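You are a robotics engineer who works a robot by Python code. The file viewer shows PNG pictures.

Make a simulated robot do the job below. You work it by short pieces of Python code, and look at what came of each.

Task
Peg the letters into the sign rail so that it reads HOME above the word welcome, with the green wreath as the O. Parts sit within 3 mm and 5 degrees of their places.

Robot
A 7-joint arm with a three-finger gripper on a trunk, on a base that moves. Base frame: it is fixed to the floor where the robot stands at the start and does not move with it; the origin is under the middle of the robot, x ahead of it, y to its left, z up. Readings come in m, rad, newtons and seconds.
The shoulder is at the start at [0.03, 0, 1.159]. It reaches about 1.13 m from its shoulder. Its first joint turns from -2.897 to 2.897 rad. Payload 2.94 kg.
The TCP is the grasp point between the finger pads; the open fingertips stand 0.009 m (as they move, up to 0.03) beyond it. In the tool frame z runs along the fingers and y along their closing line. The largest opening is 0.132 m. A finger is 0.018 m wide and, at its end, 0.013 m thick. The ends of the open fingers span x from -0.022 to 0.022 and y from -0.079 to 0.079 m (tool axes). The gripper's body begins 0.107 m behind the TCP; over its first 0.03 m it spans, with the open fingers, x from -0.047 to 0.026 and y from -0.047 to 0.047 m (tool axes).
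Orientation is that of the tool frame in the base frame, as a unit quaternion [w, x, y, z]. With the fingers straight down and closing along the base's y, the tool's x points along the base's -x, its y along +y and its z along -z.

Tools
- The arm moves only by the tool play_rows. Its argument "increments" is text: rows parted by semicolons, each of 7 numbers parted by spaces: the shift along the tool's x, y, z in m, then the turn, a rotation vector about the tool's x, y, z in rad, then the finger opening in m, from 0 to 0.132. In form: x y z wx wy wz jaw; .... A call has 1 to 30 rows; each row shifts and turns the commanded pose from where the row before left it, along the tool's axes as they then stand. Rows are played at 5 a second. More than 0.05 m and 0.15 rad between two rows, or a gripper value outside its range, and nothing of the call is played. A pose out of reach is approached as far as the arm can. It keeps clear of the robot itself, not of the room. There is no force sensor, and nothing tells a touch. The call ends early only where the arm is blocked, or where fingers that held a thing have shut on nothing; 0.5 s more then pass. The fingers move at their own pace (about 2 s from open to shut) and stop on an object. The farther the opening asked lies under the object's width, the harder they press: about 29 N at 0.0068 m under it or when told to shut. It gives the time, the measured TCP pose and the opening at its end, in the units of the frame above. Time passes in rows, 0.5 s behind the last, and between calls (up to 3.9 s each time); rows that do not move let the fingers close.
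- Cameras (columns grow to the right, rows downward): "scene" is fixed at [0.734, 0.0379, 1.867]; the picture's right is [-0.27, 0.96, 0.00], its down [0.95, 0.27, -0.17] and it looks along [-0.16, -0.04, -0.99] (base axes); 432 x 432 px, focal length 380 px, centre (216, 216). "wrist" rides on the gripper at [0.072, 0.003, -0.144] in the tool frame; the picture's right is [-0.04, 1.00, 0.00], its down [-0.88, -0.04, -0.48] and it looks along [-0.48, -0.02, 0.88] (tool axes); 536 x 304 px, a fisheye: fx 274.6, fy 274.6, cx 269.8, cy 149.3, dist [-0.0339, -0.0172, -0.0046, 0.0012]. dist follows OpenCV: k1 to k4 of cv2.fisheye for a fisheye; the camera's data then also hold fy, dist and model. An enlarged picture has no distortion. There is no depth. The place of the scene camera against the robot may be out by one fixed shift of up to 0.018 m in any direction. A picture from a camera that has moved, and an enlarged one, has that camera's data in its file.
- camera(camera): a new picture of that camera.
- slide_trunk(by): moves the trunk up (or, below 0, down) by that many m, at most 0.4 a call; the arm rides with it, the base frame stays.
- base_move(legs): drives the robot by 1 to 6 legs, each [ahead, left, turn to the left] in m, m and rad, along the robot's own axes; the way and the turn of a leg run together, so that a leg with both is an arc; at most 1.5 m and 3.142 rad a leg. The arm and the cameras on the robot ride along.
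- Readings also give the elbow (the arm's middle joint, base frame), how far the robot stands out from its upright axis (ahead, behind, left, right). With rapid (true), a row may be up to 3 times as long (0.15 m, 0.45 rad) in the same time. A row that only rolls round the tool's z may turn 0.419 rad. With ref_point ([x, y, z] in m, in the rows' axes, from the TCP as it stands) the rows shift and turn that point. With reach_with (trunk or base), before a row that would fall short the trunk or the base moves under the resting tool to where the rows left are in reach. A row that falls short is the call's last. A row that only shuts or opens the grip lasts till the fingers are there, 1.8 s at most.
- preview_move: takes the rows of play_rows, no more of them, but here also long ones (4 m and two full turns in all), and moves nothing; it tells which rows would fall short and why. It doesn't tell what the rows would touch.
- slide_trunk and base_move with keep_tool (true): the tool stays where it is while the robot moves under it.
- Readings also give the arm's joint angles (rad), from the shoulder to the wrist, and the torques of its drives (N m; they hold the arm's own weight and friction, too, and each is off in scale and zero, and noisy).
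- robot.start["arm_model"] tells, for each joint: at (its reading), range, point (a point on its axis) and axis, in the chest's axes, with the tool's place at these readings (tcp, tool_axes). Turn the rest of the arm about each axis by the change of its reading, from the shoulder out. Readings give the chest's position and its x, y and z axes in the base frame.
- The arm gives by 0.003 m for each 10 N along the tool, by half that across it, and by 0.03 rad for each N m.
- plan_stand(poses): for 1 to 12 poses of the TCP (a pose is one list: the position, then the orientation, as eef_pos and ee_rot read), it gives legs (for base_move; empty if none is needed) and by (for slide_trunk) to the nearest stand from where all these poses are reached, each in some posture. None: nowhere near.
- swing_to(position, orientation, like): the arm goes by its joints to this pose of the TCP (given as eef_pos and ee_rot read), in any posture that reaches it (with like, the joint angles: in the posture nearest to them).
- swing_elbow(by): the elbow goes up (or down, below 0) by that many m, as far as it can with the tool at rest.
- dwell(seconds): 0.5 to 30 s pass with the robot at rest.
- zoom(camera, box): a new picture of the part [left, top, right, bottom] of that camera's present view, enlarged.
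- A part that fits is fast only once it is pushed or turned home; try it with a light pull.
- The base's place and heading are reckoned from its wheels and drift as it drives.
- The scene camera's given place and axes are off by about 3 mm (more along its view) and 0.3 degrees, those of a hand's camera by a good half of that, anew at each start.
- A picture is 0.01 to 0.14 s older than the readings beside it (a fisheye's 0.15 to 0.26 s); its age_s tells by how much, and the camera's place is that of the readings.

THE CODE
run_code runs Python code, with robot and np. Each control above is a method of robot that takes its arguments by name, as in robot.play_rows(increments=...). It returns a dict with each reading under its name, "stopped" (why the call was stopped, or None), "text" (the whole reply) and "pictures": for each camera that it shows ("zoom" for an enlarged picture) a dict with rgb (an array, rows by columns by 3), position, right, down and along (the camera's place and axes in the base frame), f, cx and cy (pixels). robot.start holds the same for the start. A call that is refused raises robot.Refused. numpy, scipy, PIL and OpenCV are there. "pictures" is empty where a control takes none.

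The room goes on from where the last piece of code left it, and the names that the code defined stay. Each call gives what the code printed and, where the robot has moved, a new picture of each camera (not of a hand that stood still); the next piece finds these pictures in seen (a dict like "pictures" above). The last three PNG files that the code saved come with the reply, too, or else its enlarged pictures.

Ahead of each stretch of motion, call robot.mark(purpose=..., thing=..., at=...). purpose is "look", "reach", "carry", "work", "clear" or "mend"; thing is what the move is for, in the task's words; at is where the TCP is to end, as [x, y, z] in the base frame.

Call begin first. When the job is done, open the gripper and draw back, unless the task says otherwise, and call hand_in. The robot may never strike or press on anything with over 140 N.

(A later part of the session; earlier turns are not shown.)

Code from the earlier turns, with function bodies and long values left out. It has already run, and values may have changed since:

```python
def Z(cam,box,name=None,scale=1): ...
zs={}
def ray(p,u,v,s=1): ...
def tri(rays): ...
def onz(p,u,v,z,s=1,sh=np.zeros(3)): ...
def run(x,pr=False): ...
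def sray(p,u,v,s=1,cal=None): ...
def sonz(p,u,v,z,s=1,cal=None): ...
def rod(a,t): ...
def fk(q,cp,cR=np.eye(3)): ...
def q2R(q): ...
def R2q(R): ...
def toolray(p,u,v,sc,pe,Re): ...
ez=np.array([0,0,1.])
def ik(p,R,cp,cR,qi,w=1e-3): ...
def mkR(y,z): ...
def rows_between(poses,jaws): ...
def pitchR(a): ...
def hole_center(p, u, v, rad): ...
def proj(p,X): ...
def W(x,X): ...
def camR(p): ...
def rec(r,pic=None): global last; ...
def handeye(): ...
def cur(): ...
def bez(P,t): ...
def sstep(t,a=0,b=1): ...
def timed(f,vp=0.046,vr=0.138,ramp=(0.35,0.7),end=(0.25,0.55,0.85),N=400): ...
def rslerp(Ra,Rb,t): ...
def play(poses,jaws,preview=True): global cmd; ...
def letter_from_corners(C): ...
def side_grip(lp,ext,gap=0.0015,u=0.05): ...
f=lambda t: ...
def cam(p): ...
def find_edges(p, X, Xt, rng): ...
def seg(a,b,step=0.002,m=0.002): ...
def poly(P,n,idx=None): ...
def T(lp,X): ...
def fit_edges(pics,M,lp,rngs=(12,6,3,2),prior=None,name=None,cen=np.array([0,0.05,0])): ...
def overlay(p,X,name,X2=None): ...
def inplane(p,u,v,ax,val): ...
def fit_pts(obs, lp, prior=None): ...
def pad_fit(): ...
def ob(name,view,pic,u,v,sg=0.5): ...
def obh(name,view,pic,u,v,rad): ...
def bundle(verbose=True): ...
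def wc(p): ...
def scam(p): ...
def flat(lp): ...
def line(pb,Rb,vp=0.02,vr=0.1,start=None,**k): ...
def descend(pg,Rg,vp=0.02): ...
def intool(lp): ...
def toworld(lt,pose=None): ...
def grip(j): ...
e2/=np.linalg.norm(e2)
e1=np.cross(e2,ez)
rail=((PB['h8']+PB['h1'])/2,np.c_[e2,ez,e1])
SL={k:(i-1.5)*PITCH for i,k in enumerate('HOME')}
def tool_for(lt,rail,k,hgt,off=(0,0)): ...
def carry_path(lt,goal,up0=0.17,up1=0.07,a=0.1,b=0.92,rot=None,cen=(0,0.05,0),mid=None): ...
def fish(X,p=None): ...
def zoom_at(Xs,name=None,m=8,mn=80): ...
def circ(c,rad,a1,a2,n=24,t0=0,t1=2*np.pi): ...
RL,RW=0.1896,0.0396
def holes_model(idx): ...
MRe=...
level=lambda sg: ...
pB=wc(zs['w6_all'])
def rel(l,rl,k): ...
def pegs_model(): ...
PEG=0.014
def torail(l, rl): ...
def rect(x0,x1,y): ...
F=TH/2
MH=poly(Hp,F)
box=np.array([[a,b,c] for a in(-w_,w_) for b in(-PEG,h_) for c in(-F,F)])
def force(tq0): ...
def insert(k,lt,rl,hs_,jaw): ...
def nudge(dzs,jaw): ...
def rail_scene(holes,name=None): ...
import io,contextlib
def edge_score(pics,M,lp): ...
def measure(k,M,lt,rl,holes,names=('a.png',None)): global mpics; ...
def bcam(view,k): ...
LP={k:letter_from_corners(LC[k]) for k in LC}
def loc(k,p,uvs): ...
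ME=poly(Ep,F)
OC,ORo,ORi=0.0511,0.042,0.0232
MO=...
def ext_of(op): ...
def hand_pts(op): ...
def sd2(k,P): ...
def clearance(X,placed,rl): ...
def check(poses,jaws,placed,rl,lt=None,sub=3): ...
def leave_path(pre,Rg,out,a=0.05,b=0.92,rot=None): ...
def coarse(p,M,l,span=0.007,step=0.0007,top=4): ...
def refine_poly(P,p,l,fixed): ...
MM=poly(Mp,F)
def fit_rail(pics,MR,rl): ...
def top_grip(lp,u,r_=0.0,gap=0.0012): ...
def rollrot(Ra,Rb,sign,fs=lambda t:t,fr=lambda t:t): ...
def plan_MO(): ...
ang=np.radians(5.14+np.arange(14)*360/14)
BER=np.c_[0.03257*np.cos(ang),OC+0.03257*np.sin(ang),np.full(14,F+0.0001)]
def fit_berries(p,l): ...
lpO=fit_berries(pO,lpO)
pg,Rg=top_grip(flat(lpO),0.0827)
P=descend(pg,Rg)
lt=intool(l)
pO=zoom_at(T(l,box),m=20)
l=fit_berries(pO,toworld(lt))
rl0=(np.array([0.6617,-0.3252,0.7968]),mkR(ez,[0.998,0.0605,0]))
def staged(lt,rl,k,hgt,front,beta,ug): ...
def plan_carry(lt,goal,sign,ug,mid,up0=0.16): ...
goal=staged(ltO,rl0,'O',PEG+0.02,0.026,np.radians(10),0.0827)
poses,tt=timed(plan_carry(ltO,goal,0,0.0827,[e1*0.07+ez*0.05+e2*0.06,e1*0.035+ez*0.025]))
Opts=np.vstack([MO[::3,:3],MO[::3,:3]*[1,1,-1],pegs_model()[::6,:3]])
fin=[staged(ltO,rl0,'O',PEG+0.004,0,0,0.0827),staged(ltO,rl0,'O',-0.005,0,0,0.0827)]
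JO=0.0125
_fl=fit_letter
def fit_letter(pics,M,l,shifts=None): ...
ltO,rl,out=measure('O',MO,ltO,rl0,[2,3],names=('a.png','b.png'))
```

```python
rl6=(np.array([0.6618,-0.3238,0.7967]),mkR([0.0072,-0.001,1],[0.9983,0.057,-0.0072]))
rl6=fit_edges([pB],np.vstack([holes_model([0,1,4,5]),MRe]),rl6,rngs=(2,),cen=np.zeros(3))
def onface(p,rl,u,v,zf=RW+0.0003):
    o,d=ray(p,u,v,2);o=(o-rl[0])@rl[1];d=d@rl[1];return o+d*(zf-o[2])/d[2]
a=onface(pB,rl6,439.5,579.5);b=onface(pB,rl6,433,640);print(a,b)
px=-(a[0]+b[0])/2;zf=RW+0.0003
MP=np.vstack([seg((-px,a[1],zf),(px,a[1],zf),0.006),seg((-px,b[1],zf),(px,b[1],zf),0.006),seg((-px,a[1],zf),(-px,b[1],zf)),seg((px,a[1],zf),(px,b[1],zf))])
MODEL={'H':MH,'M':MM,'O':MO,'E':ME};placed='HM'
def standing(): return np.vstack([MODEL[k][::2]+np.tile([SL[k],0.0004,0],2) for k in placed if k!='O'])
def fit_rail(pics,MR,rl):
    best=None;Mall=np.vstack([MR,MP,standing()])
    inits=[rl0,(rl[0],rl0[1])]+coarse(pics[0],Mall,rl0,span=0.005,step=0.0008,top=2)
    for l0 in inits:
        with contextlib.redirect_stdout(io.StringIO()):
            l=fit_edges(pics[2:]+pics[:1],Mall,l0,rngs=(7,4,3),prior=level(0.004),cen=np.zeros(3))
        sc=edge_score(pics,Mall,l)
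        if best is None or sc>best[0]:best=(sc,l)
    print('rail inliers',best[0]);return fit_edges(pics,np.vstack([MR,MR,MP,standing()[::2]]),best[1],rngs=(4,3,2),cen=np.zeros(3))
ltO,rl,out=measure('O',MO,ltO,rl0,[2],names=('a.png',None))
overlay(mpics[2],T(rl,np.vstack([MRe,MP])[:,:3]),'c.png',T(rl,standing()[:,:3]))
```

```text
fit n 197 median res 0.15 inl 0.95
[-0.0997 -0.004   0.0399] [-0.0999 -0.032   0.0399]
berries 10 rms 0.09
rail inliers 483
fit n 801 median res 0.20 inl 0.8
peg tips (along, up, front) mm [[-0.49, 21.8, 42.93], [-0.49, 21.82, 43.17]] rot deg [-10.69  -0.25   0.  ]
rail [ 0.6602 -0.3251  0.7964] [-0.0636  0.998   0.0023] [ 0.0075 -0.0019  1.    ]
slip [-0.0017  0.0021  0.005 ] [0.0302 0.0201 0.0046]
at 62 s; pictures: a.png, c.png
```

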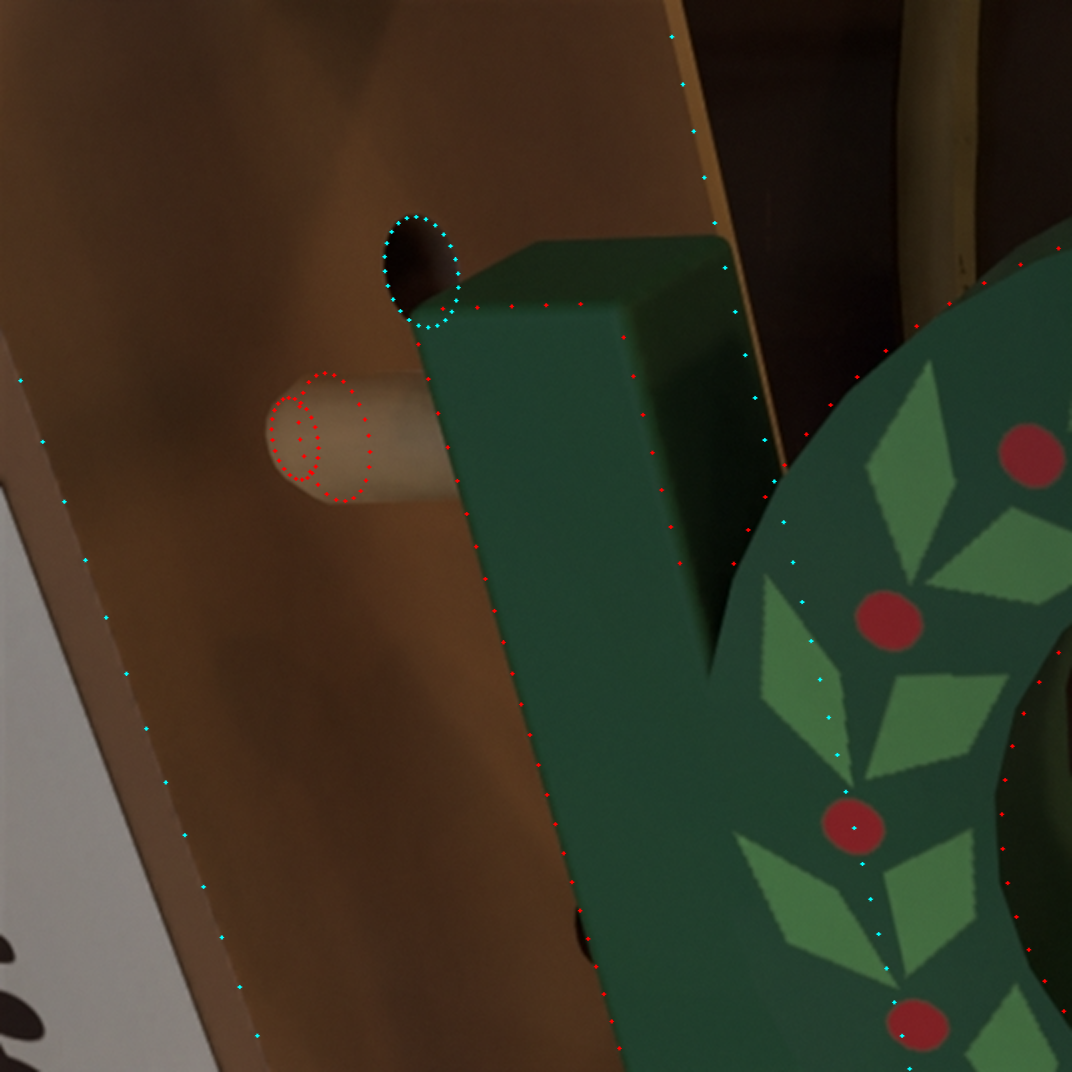

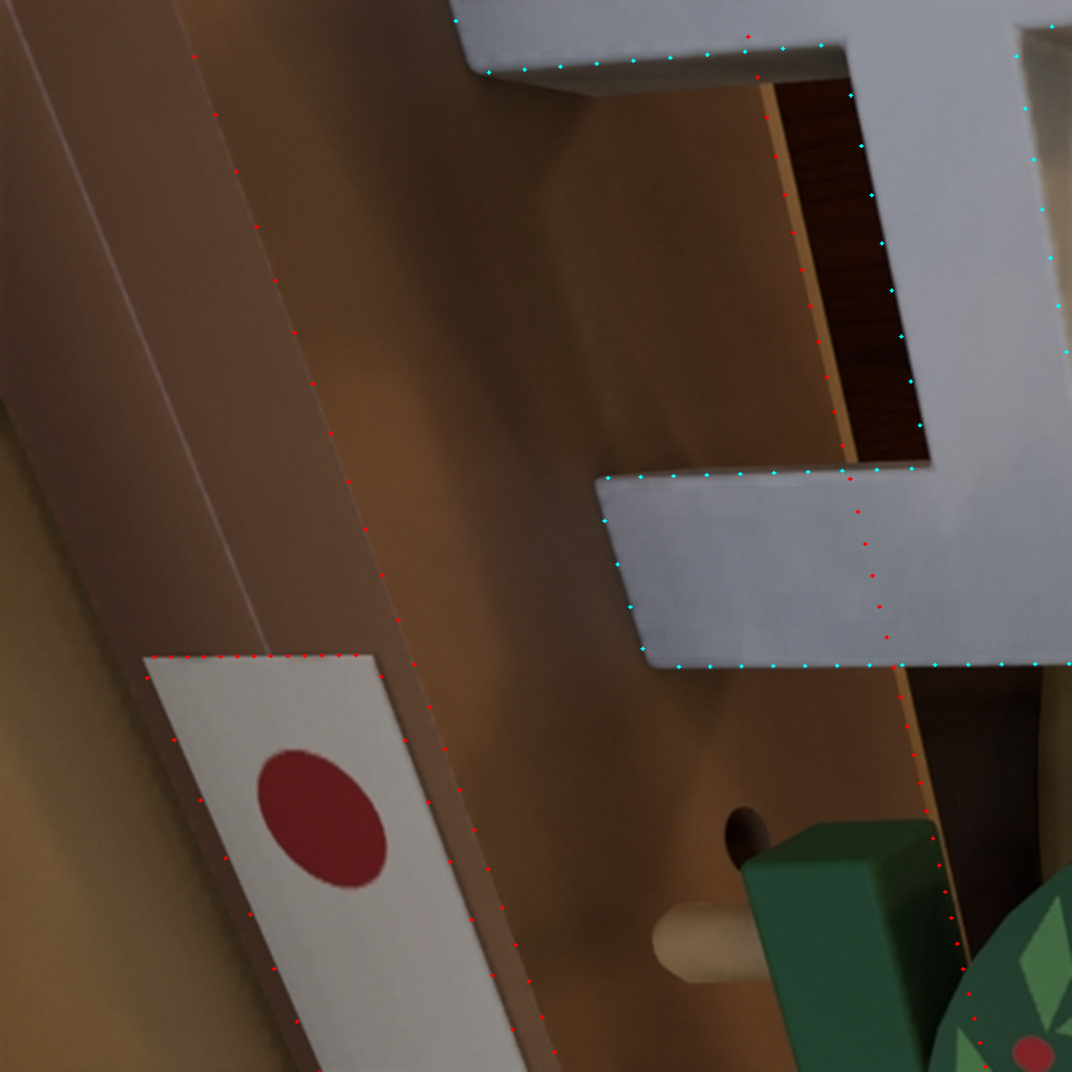

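```python
def swing_in(goal):
    p0,Ra=cur();d=goal[0]-p0;dz=ez*d[2]
    return timed(lambda t:(p0+(d-dz)*np.sin(t*np.pi/2)+dz*t**1.5,rslerp(Ra,goal[1],np.sin(t*np.pi/2))),vp=0.012,vr=0.07,N=100)[0]
P=swing_in(tool_for(ltO,rl,'O',PEG+0.004));r=play(P+P[-1:],JO)
ltO,rl,out=measure('O',MO,ltO,rl,[2,3],names=('a.png',None))
zs['s10']=Z('scene',[35,172,107,244],'c.png',2)
```

```text
rows 7 stopped None t 63.7 open 0.0184 
 tcp(cam) [ 0.686  -0.3669  0.8975] eef [ 0.6845 -0.3673  0.8981] 
 err [0.0004 0.0015 0.0007] [0.0015 0.0059 0.0023] 
 q [0.051, 1.213, 0.45, 1.058, -0.134, 1.993, -1.642] tq [0.06, -37.6, -15.11, -2.14, 0.09, 2.1, 0.53] chest [0.2911, -0.3123, 1.2407]
berries 11 rms 0.10
rail inliers 450
fit n 776 median res 0.20 inl 0.86
peg tips (along, up, front) mm [[1.56, 3.89, -3.01], [1.56, 4.21, -3.11]] rot deg [0.47 0.1  0.33]
rail [ 0.6633 -0.3249  0.7969] [-0.0638  0.998  -0.0017] [0.0041 0.0019 1.    ]
slip [-0.0195 -0.0196  0.0202] [-0.0441 -0.0179 -0.0049]
at 64 s; pictures: scene, wrist, a.png, c.png
```

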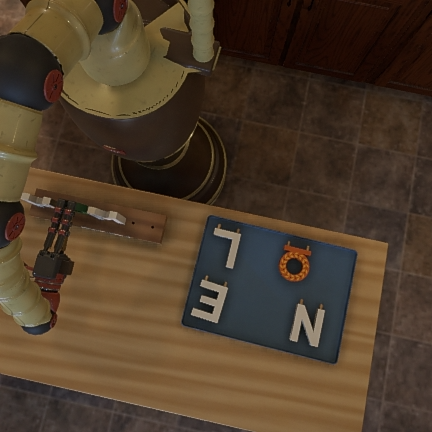

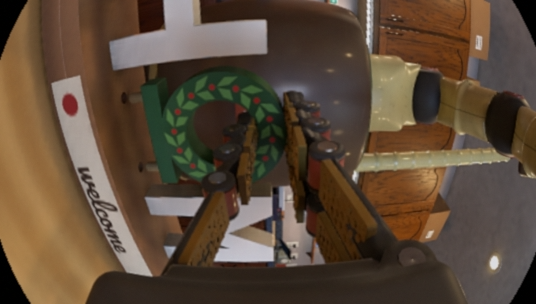

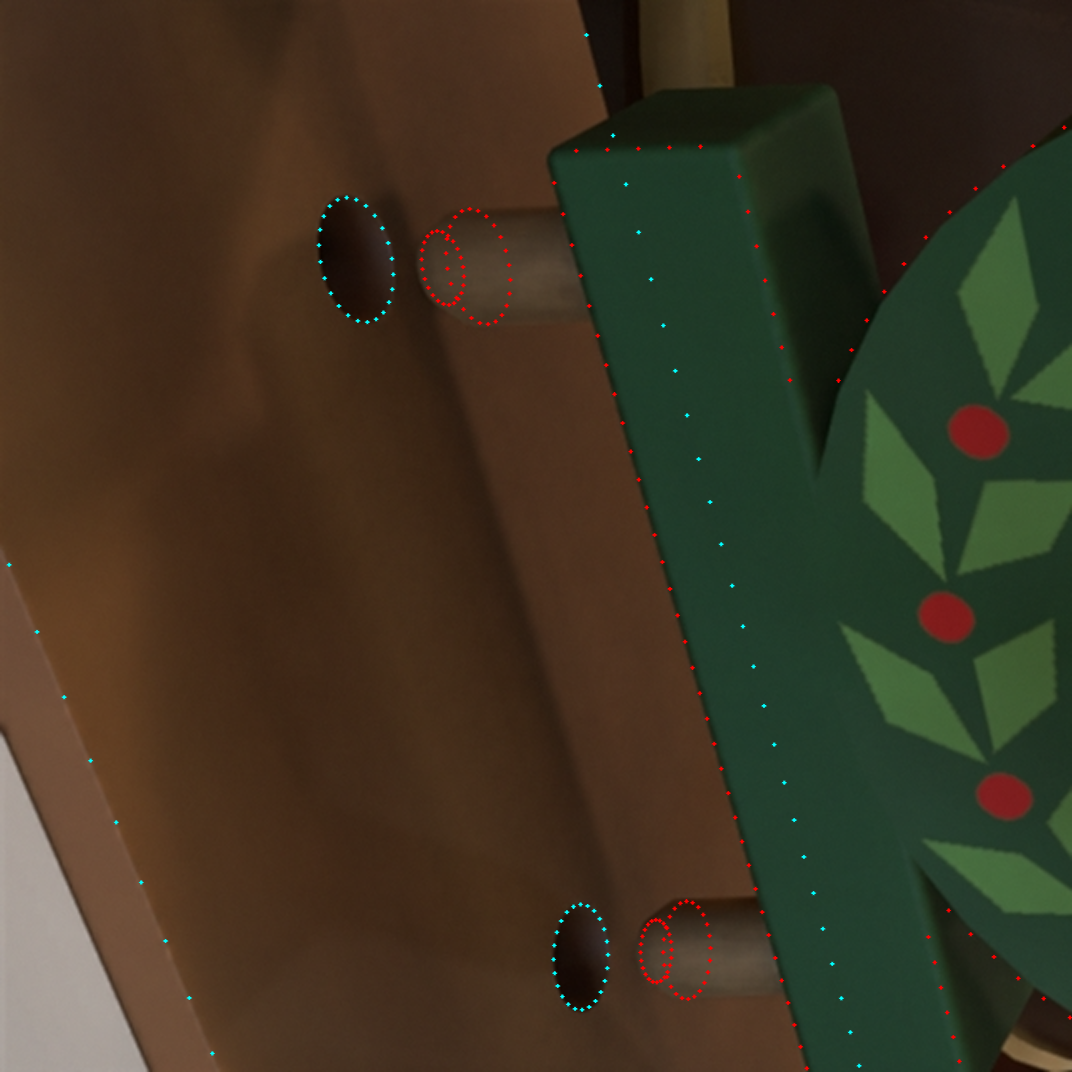

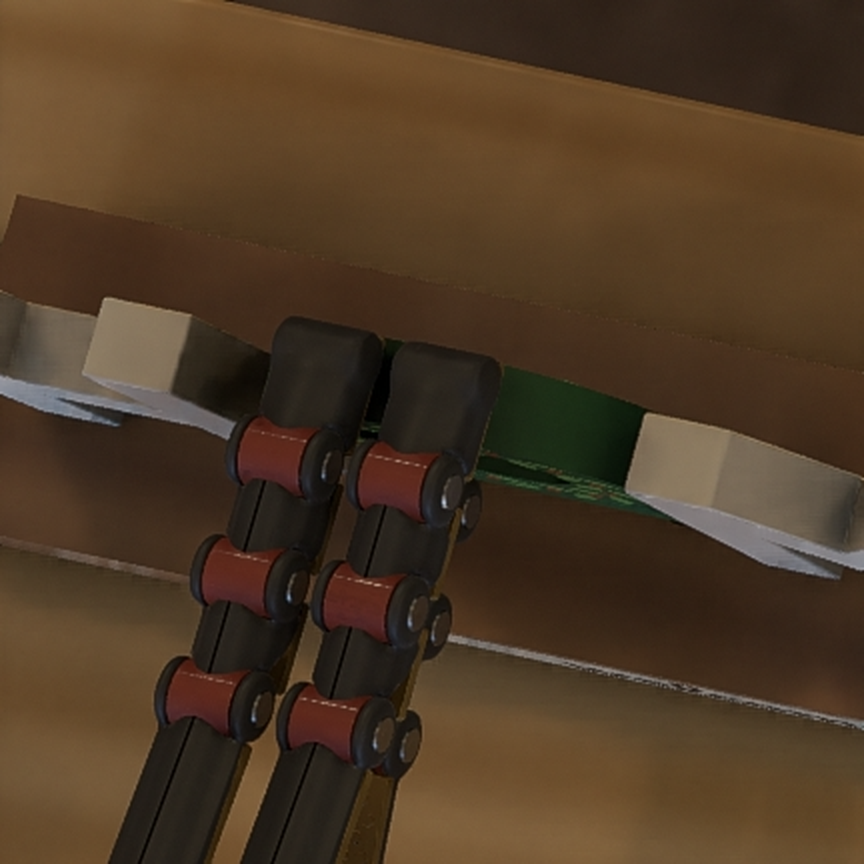

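```python
# rail as it now stands in the scene calibration
pS9=scam(zs['s9'])
def lock(l0): return lambda l:np.r_[l[1][:2,1]/1e-4,(l[0][2]-l0[0][2])/1e-5]
rail=fit_edges([pS9],np.vstack([holes_model([2,6,7]),seg([-RL,0,-RW],[RL,0,-RW],0.004)]),rail,rngs=(3,2),prior=lock(rail),cen=np.zeros(3))
pS=scam(zs['s10']);ls=torail(toworld(ltO),rl)
Mb=circ([0,OC,-F],ORo,[1,0,0],[0,1,0],20,np.radians(20),np.radians(50))
e,n,ok=find_edges(pS,T(ls,Mb[:,:3]),T(ls,Mb[:,3:]),5);print((((e-proj(pS,T(ls,Mb[:,:3]))))[:,1]*0.44).round(2))
overlay(pS,T(ls,np.vstack([Mb[:,:3],MO[:,:3]])),'c.png',T(rail,MRe[:,:3]))
ltO,rl,out=measure('O',MO,ltO,rl,[2,3],names=('a.png',None))
g=tool_for(ltO,rl,'O',PEG+0.0025);P=[cur(),g,g]
r=play(P,JO)
ltO,rl,out=measure('O',MO,ltO,rl,[2,3],names=('a.png',None))
```

```text
fit n 168 median res 0.11 inl 0.97
[-0.04  0.    0.    0.    0.    0.04  0.    0.04  0.08  0.04  0.04  0.04  0.04  0.17  0.17  0.13  0.17  0.13  0.08  0.13]
berries 10 rms 0.10
rail inliers 465
fit n 784 median res 0.20 inl 0.87
peg tips (along, up, front) mm [[1.49, 4.01, -2.82], [1.49, 4.31, -2.97]] rot deg [0.44 0.16 0.3 ]
rail [ 0.6631 -0.3248  0.7968] [-0.0628  0.998  -0.001 ] [0.005  0.0013 1.    ]
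slip [ 0.0059  0.0135 -0.0063] [ 0.0299 -0.0043  0.0081]
rows 2 stopped None t 64.2 open 0.0184 
 tcp(cam) [ 0.6884 -0.3687  0.8958] eef [ 0.6866 -0.3689  0.8952] 
 err [ 0.0001 -0.0008 -0.0003] [-0.0006 -0.0015  0.0024] 
 q [0.052, 1.215, 0.447, 1.051, -0.136, 1.99, -1.635] tq [0.21, -37.33, -15.44, -2.47, 0.0, 2.24, 0.44] chest [0.2911, -0.3124, 1.2407]
berries 11 rms 0.10
rail inliers 454
fit n 727 median res 0.20 inl 0.89
peg tips (along, up, front) mm [[-0.3, 2.74, 0.4], [-0.3, 2.62, 0.23]] rot deg [-0.08  0.18 -0.13]
rail [ 0.6631 -0.3255  0.7964] [-0.0621  0.9981  0.0003] [ 0.0044 -0.0001  1.    ]
slip [ 0.0008 -0.0088 -0.0135] [-0.0348  0.0035 -0.0091]
at 64 s; pictures: scene, wrist, c.png, a.png
```

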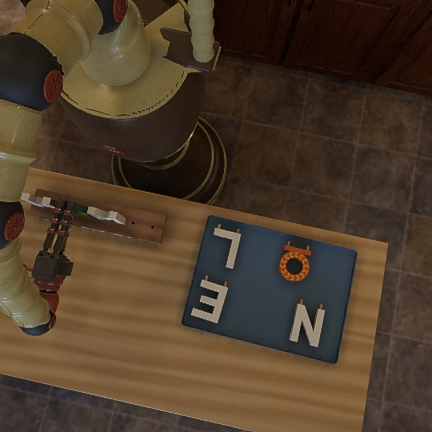

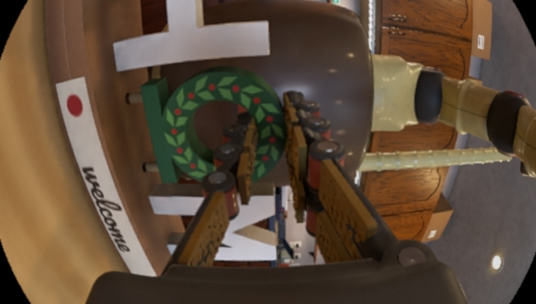

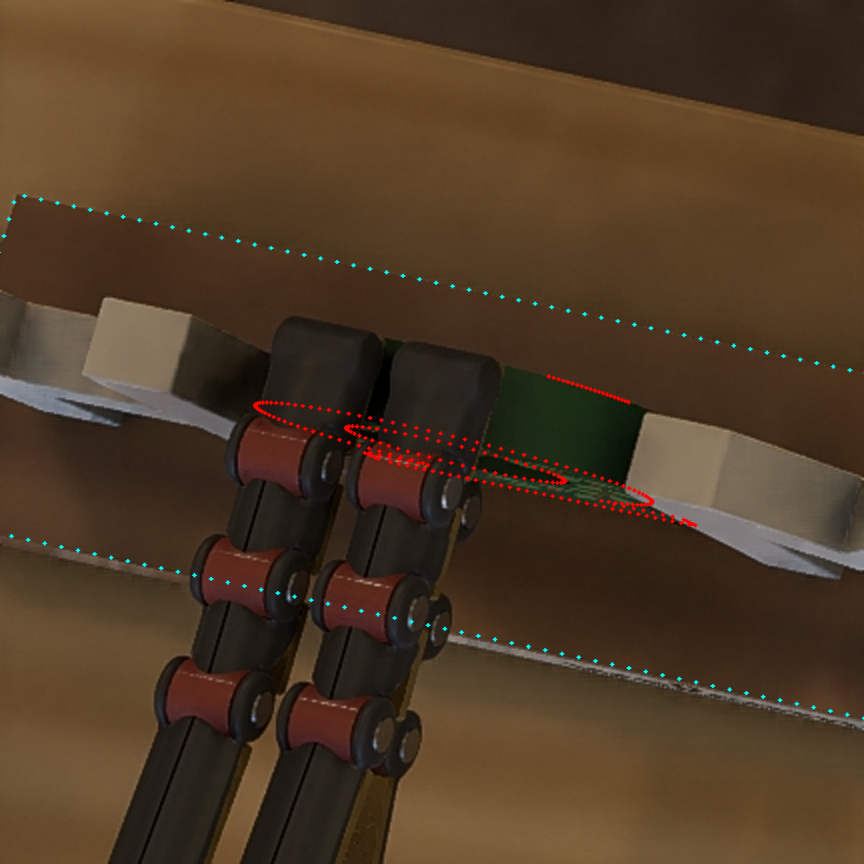

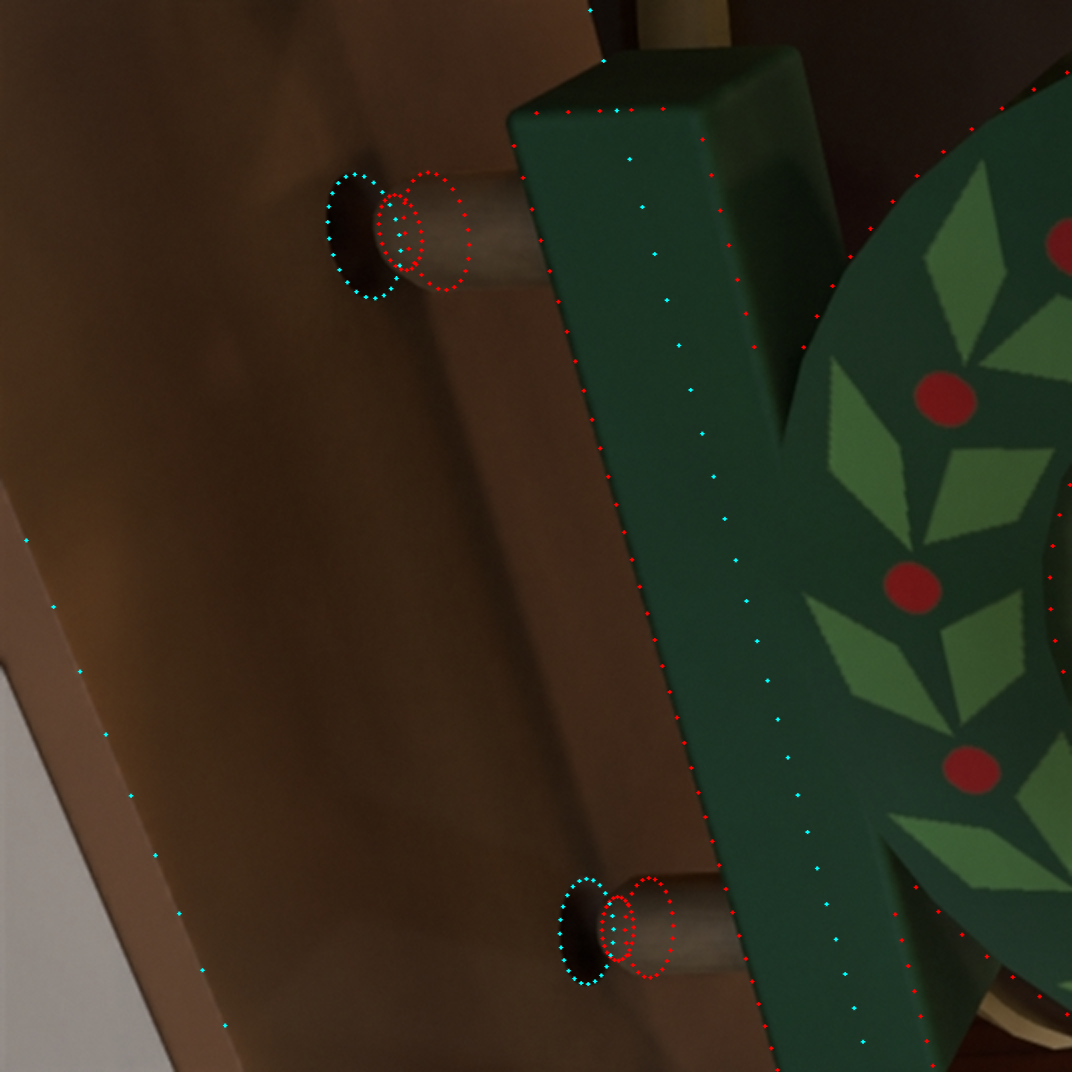

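```python
tq0=np.array(last['r']['joint torques'])
robot.mark(purpose='work',thing='green wreath',at=tool_for(ltO,rl,'O',0)[0].tolist())
r=insert('O',ltO,rl,[0.0145,0.012,0.008,0.004,0.0005,-0.002,-0.0045,-0.0045],JO);force(tq0)
ltO,rl,out=measure('O',MO,ltO,rl,[],names=('a.png',None));rail_scene([6,7])
```

```text
rows 8 stopped None t 66.0 open 0.0184 
 tcp(cam) [ 0.6866 -0.3684  0.8794] eef [ 0.6869 -0.3686  0.8802] 
 err [-0.0015  0.0003  0.0049] [-0.0022  0.0146 -0.0047] 
 q [0.056, 1.272, 0.435, 1.009, -0.133, 2.007, -1.635] tq [0.27, -29.01, -12.09, -3.9, 0.33, -3.96, 0.49] chest [0.2892, -0.3104, 1.2428]
force on letter ~ [ -1.2   0.  -21.3]
berries 10 rms 0.11
rail inliers 374
fit n 530 median res 0.19 inl 0.81
peg tips (along, up, front) mm [[-0.4, -12.9, 1.26], [-0.4, -12.99, 1.43]] rot deg [-0.38 -0.17 -0.09]
rail [ 0.6605 -0.3248  0.7964] [-0.0626  0.998   0.0021] [ 0.0104 -0.0014  0.9999]
slip [-0.1193  0.2901 -1.4446] [-0.8793  0.1291  0.0795]
scene: hole shifts mm [(7, np.float64(-0.07), np.float64(0.24)), (8, np.float64(-0.09), np.float64(0.23))]
at 66 s; pictures: scene, wrist, a.png
```

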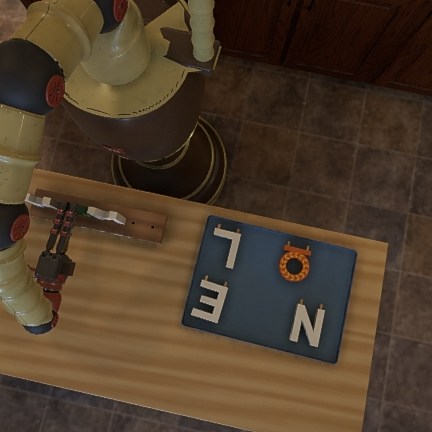

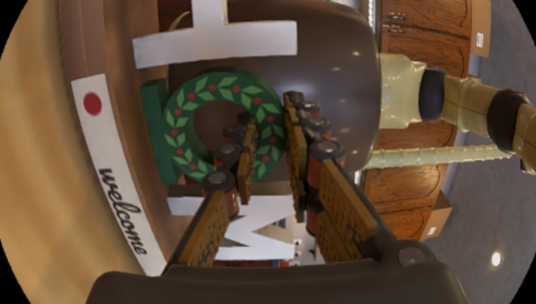

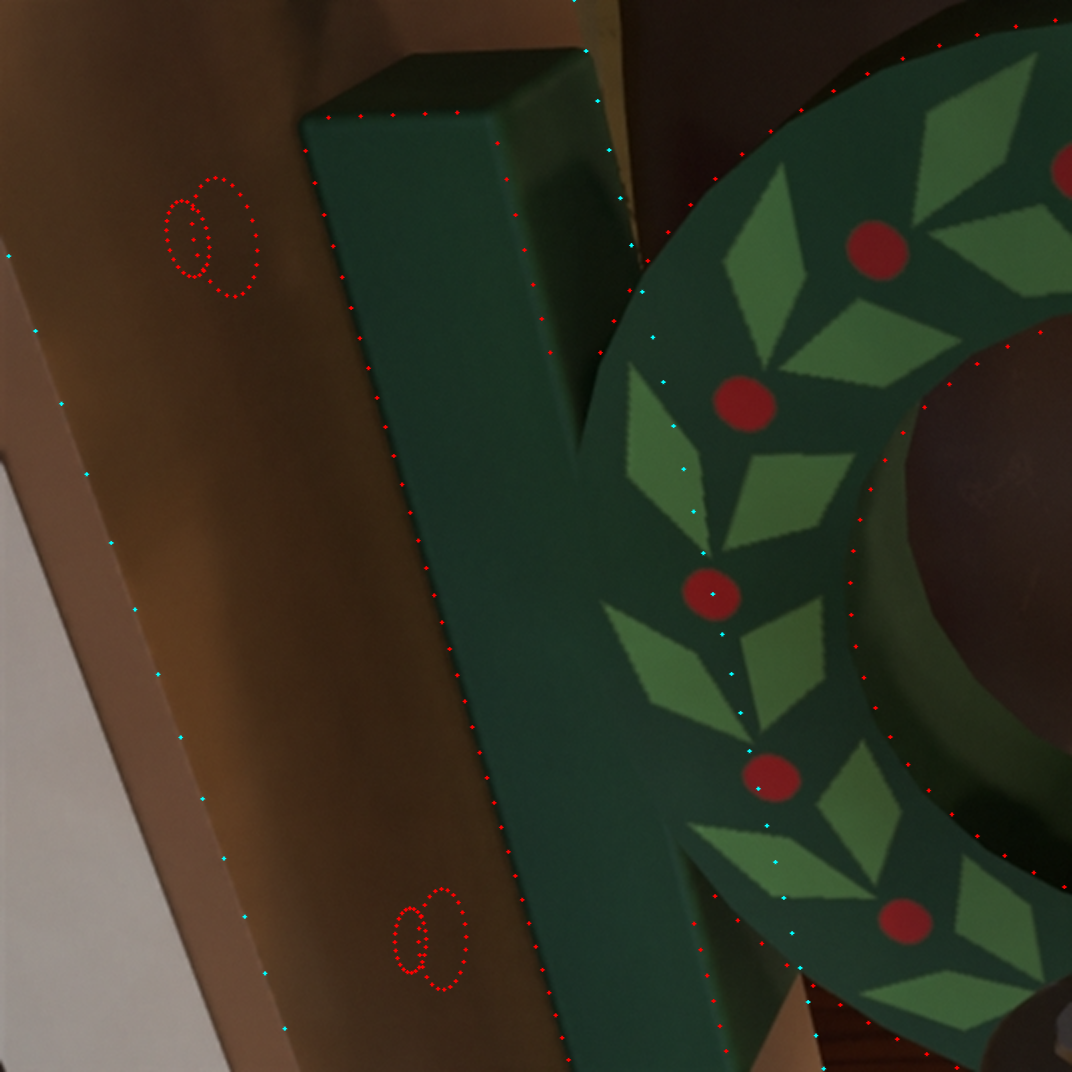

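```python
placed='HOM'
UE=0.0899;JE0=0.0275
pgE,RgE=top_grip(LP['E'],UE);preE=pgE+ez*0.036
def plan_out(start=None,dist=0.034,up=0.002,beta=12):
    p0,Ra=start or cur();tip=p0+Ra[:,2]*0.03
    def f(t):
        Q=rod(e2,-np.radians(beta)*t);return tip+e1*dist*t+ez*up*t*t+Q@(p0-tip),Q@Ra
    return timed(f,vp=0.016,vr=0.1,N=50,ramp=(0.4,0.8),end=(0.8,))[0]
def plan_OE(start=None):
    A=plan_out(start);p1,R1=A[-1]
    rot=rollrot(R1,RgE,1,fs=lambda t:np.sin(t*np.pi/2),fr=lambda t:t*0.5+0.5*sstep(t))
    P=[p1,p1+e1*0.07+ez*0.06,p1*0.5+preE*0.5+ez*0.10+e1*0.02,preE+ez*0.10,preE]
    return A,timed(lambda t:(bez(P,t),rot(t)),vr=0.149,vp=0.048,ramp=(0.6,),end=(0.4,0.8))[0]
st=tool_for((np.array([0,-0.0827,0.0219]),np.diag([-1.,1,-1])),rl,'O',0.0005)
A,B=plan_OE(st);print(len(A),len(B))
check(A+B[1:],0.031,placed,rl)
```

```text
swing 1.3716855172339235 roll 3.2351087827788527
5 27
[ 0.6905 -0.3671  0.8802] clear 0.0039 low 0.820 [ 0.05  1.27  0.43  1.   -0.14  1.99 -1.63] 0.0
[ 0.6994 -0.3666  0.8821] clear 0.0037 low 0.831 [ 0.05  1.24  0.43  1.01 -0.13  1.96 -1.63] 0.0
[ 0.7105 -0.3659  0.885 ] clear 0.0042 low 0.844 [ 0.05  1.21  0.43  1.01 -0.13  1.92 -1.63] 0.0
[ 0.7193 -0.3654  0.8876] clear 0.0112 low 0.848 [ 0.05  1.18  0.43  1.02 -0.12  1.88 -1.63] 0.0
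[ 0.7277 -0.3638  0.8947] clear 0.0192 low 0.852 [ 0.04  1.13  0.44  1.04 -0.12  1.83 -1.58] 0.0
[ 0.7395 -0.3571  0.9047] clear 0.0299 low 0.860 [ 0.03  1.05  0.45  1.08 -0.1   1.76 -1.47] 0.0
[ 0.7493 -0.3469  0.9127] clear 0.0424 low 0.868 [ 0.02  0.98  0.47  1.11 -0.08  1.69 -1.36] 0.0
[ 0.7576 -0.3343  0.9192] clear 0.0503 low 0.874 [ 0.    0.91  0.48  1.15 -0.06  1.62 -1.23] 0.0
[ 0.765  -0.3199  0.9245] clear 0.0591 low 0.880 [-0.02  0.86  0.49  1.18 -0.04  1.55 -1.1 ] 0.0
[ 0.7715 -0.304   0.9288] clear 0.0660 low 0.885 [-0.04  0.8   0.51  1.21 -0.02  1.48 -0.97] 0.0
[ 0.7775 -0.2871  0.9322] clear 0.0716 low 0.889 [-0.07  0.76  0.52  1.24 -0.01  1.42 -0.83] 0.0
[ 0.783  -0.2692  0.9348] clear 0.0787 low 0.893 [-0.09  0.71  0.53  1.27  0.01  1.35 -0.68] 0.0
[ 0.7881 -0.2507  0.9367] clear 0.0824 low 0.897 [-0.12  0.67  0.54  1.29  0.03  1.29 -0.54] 0.0
[ 0.793  -0.2317  0.9379] clear 0.0882 low 0.900 [-0.15  0.64  0.55  1.31  0.05  1.23 -0.39] 0.0
[ 0.7976 -0.2122  0.9384] clear 0.0983 low 0.903 [-0.18  0.61  0.56  1.33  0.06  1.18 -0.23] 0.0
[ 0.802  -0.1923  0.9383] clear 0.1104 low 0.903 [-0.21  0.59  0.57  1.35  0.07  1.12 -0.08] 0.0
[ 0.8062 -0.1722  0.9375] clear 0.1260 low 0.901 [-0.25  0.57  0.57  1.36  0.08  1.07  0.08] 0.0
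[ 0.8104 -0.1519  0.9361] clear 0.1339 low 0.899 [-0.28  0.55  0.58  1.37  0.09  1.01  0.24] 0.0
[ 0.8144 -0.1316  0.934 ] clear 0.1444 low 0.897 [-0.32  0.54  0.58  1.38  0.1   0.96  0.41] 0.0
[ 0.8184 -0.1112  0.9311] clear 0.1575 low 0.894 [-0.35  0.54  0.58  1.38  0.1   0.92  0.58] 0.0
[ 0.8222 -0.0909  0.9274] clear 0.1728 low 0.891 [-0.38  0.54  0.58  1.38  0.1   0.87  0.75] 0.0
[ 0.8261 -0.0708  0.9229] clear 0.1879 low 0.887 [-0.42  0.54  0.58  1.38  0.09  0.83  0.92] 0.0
[ 0.8298 -0.051   0.9173] clear 0.2044 low 0.882 [-0.45  0.55  0.59  1.37  0.08  0.79  1.1 ] 0.0
[ 0.8335 -0.0316  0.9105] clear 0.2209 low 0.876 [-0.48  0.57  0.59  1.35  0.07  0.75  1.28] 0.0
[ 0.8371 -0.013   0.9022] clear 0.2371 low 0.869 [-0.51  0.59  0.59  1.34  0.06  0.71  1.46] 0.0
[0.8405 0.0047 0.8919] clear 0.2545 low 0.860 [-0.54  0.61  0.58  1.32  0.04  0.68  1.64] 0.0
[0.8437 0.0207 0.8791] clear 0.2646 low 0.848 [-0.56  0.64  0.58  1.3   0.03  0.65  1.82] 0.0
[0.8465 0.0342 0.8622] clear 0.2698 low 0.832 [-0.58  0.68  0.58  1.27  0.01  0.62  1.99] 0.0
[0.848  0.0414 0.8435] clear 0.2746 low 0.814 [-0.59  0.72  0.59  1.24  0.    0.59  2.13] 0.0
[0.8483 0.0426 0.8309] clear 0.2769 low 0.801 [-0.6   0.74  0.59  1.23 -0.    0.58  2.19] 0.0
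at 66 s; pictures: none, as the robot has not moved
```

```python
robot.mark(purpose='clear',thing='green wreath',at=A[-1][0].tolist())
r=nudge([0.002,0.003,0],0.031)
pO=zoom_at(T(toworld(ltO),box),m=10);l=fit_berries(pO,toworld(ltO));c_=T(intool(l),[0,0.0827,0]);print(c_)
assert r['opening']>0.029 and abs(c_[1])<0.0025
A,B=plan_OE()
r=play(A,0.031)
robot.mark(purpose='reach',thing='letter E',at=pgE.tolist())
B=B+[B[-1]]
r=play(B,[0.031]*6+[JE0]*(len(B)-7))
pE=zoom_at(T(LP['E'],box),m=14)
lpE=fit_letter([pE],ME,LP['E']);print(lpE[0],lpE[1].T);overlay(pE,T(lpE,ME[:,:3]),'a.png',T(lpE,pegs_model()[:,:3]))
zs['s11']=Z('scene',[10,140,170,290],'c.png',2)
```

```text
rows 3 stopped None t 67.0 open 0.0308 
 tcp(cam) [ 0.6863 -0.3698  0.878 ] eef [ 0.6857 -0.3686  0.8783] 
 err [-0.0003 -0.0013 -0.0065] [ 0.0039 -0.0144 -0.001 ] 
 q [0.056, 1.258, 0.44, 1.021, -0.131, 1.988, -1.637] tq [0.49, -37.73, -14.8, -2.09, 0.11, 1.95, 0.52] chest [0.2903, -0.3123, 1.2428]
berries 12 rms 0.10
[-0.0007  0.0024  0.0213]
swing 1.3656783584188252 roll 3.2363986560437805
rows 4 stopped None t 68.1 open 0.0308 
 tcp(cam) [ 0.7206 -0.3658  0.889 ] eef [ 0.7199 -0.3664  0.89  ] 
 err [0.0009 0.002  0.0028] [0.0004 0.0034 0.0007] 
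 q [0.051, 1.152, 0.438, 1.045, -0.117, 1.868, -1.646] tq [1.17, -37.25, -16.63, -3.58, -0.04, 2.05, 0.47] chest [0.2902, -0.3122, 1.2429]
rows 27 stopped None t 73.9 open 0.0281 
 tcp(cam) [0.8489 0.0433 0.8336] eef [0.8487 0.0434 0.833 ] 
 err [0.0006 0.0007 0.0027] [-0.0058  0.0019 -0.0016] 
 q [-0.597, 0.717, 0.599, 1.239, -0.003, 0.585, 2.19] tq [0.64, -36.32, -19.6, -6.38, 0.15, -0.43, 0.42] chest [0.289, -0.3077, 1.2417]
letter inliers 207 of 255
[0.7605 0.0457 0.7711] [[-0.0439 -0.999  -0.0023]
 [ 0.999  -0.0439  0.0002]
 [-0.0003 -0.0023  1.    ]]
at 74 s; pictures: scene, wrist, a.png, c.png
```

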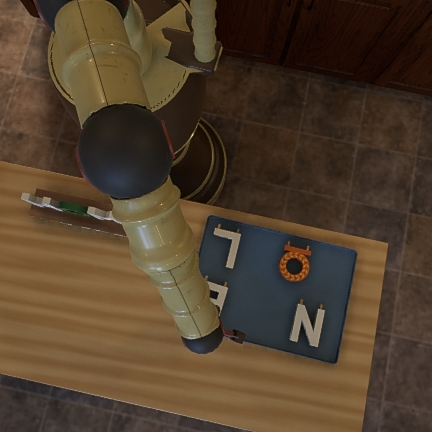

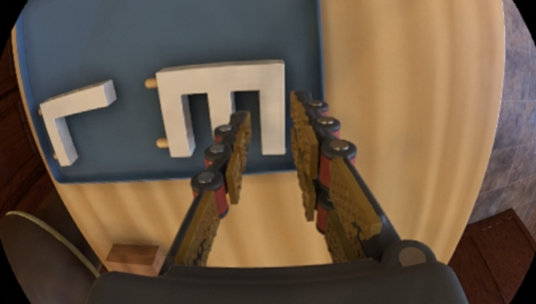

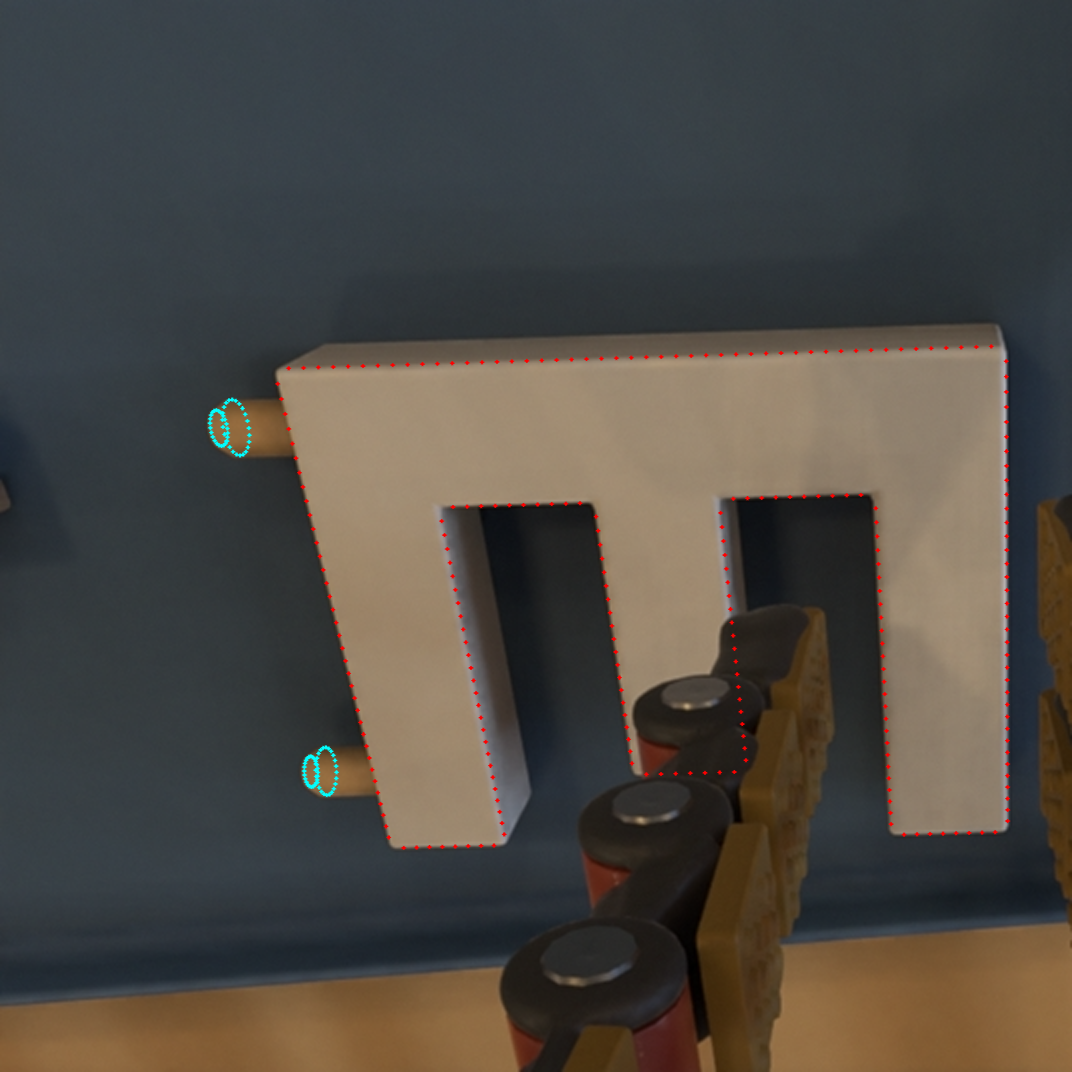

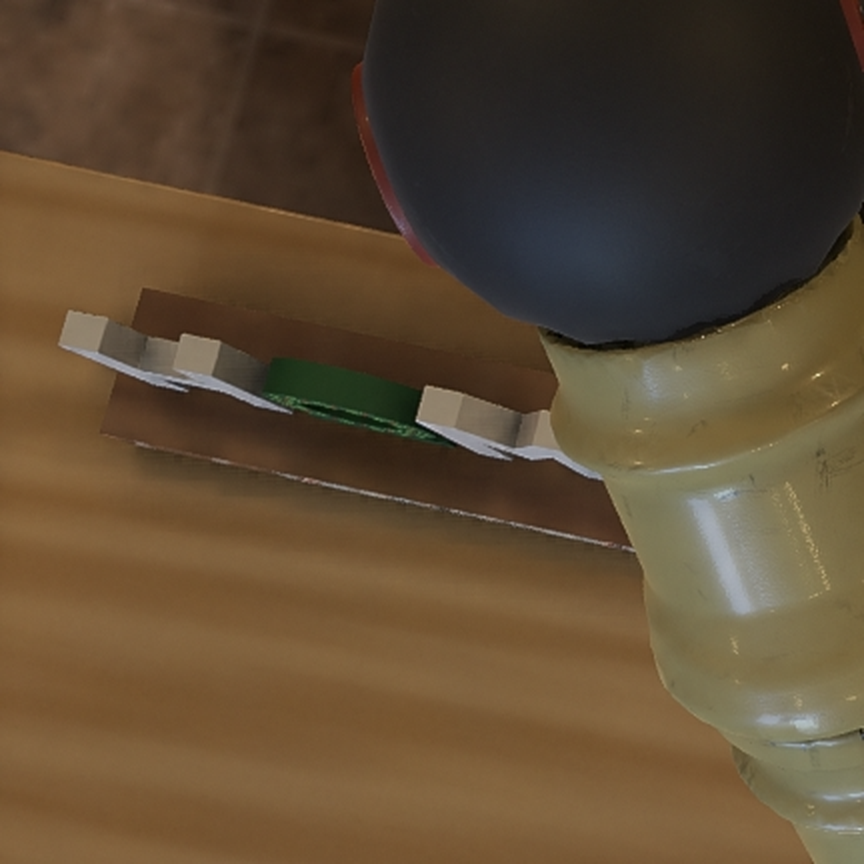

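```python
pE=zoom_at(T(lpE,box),m=14);lpE=fit_letter([pE],ME,lpE);print(lpE[0],lpE[1].T,pE['position']-wc(last['r']['pictures']['wrist'])['position'] if last['r']['pictures'] else None)
pg,Rg=top_grip(flat(lpE),UE)
P=descend(pg,Rg,vp=0.016);r=play(P+P[-1:],JE0)
pE=zoom_at(T(lpE,box),m=14);l=fit_letter([pE],ME,lpE);lt=intool(l);c_=T(lt,[0,UE,0]);print('grip point in tool',c_,lt[1].T)
if abs(c_[1])<0.003 and 0.02<c_[2]<0.025:
    r=grip(0.012)
    pE=zoom_at(T(l,box),m=14);l=fit_letter([pE],ME,toworld(lt));ltE=intool(l);print(T(ltE,[0,UE,0]),ltE[1].T)
overlay(pE,T(l,ME[:,:3]),'a.png',T(l,pegs_model()[:,:3]))
```

```text
letter inliers 207 of 255
[0.7604 0.0457 0.771 ] [[-0.0439 -0.999  -0.0014]
 [ 0.999  -0.0439  0.0006]
 [-0.0007 -0.0014  1.    ]] None
rows 6 stopped None t 75.2 open 0.0281 
 tcp(cam) [0.849  0.044  0.7937] eef [0.848  0.0426 0.7953] 
 err [-0.0012  0.0023  0.0003] [ 0.0023 -0.0021  0.004 ] 
 q [-0.595, 0.789, 0.611, 1.197, 0.005, 0.536, 2.19] tq [-0.71, -34.41, -18.1, -6.05, 0.38, -1.22, 0.51] chest [0.2885, -0.3082, 1.2418]
letter inliers 202 of 255
grip point in tool [-0.0008  0.0013  0.0231] [[-1.      0.0049 -0.0012]
 [ 0.0049  1.     -0.0002]
 [ 0.0012 -0.0002 -1.    ]]
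open 0.0191 t 76.4 None [0.8492 0.0434 0.7915] [-0.49, -33.42, -16.34, -4.22, 0.34, -0.18, 0.43]
letter inliers 201 of 255
[-0.0016 -0.0002  0.0226] [[-1.      0.0044 -0.0037]
 [ 0.0044  1.      0.0024]
 [ 0.0037  0.0024 -1.    ]]
at 76 s; pictures: scene, wrist, a.png
```

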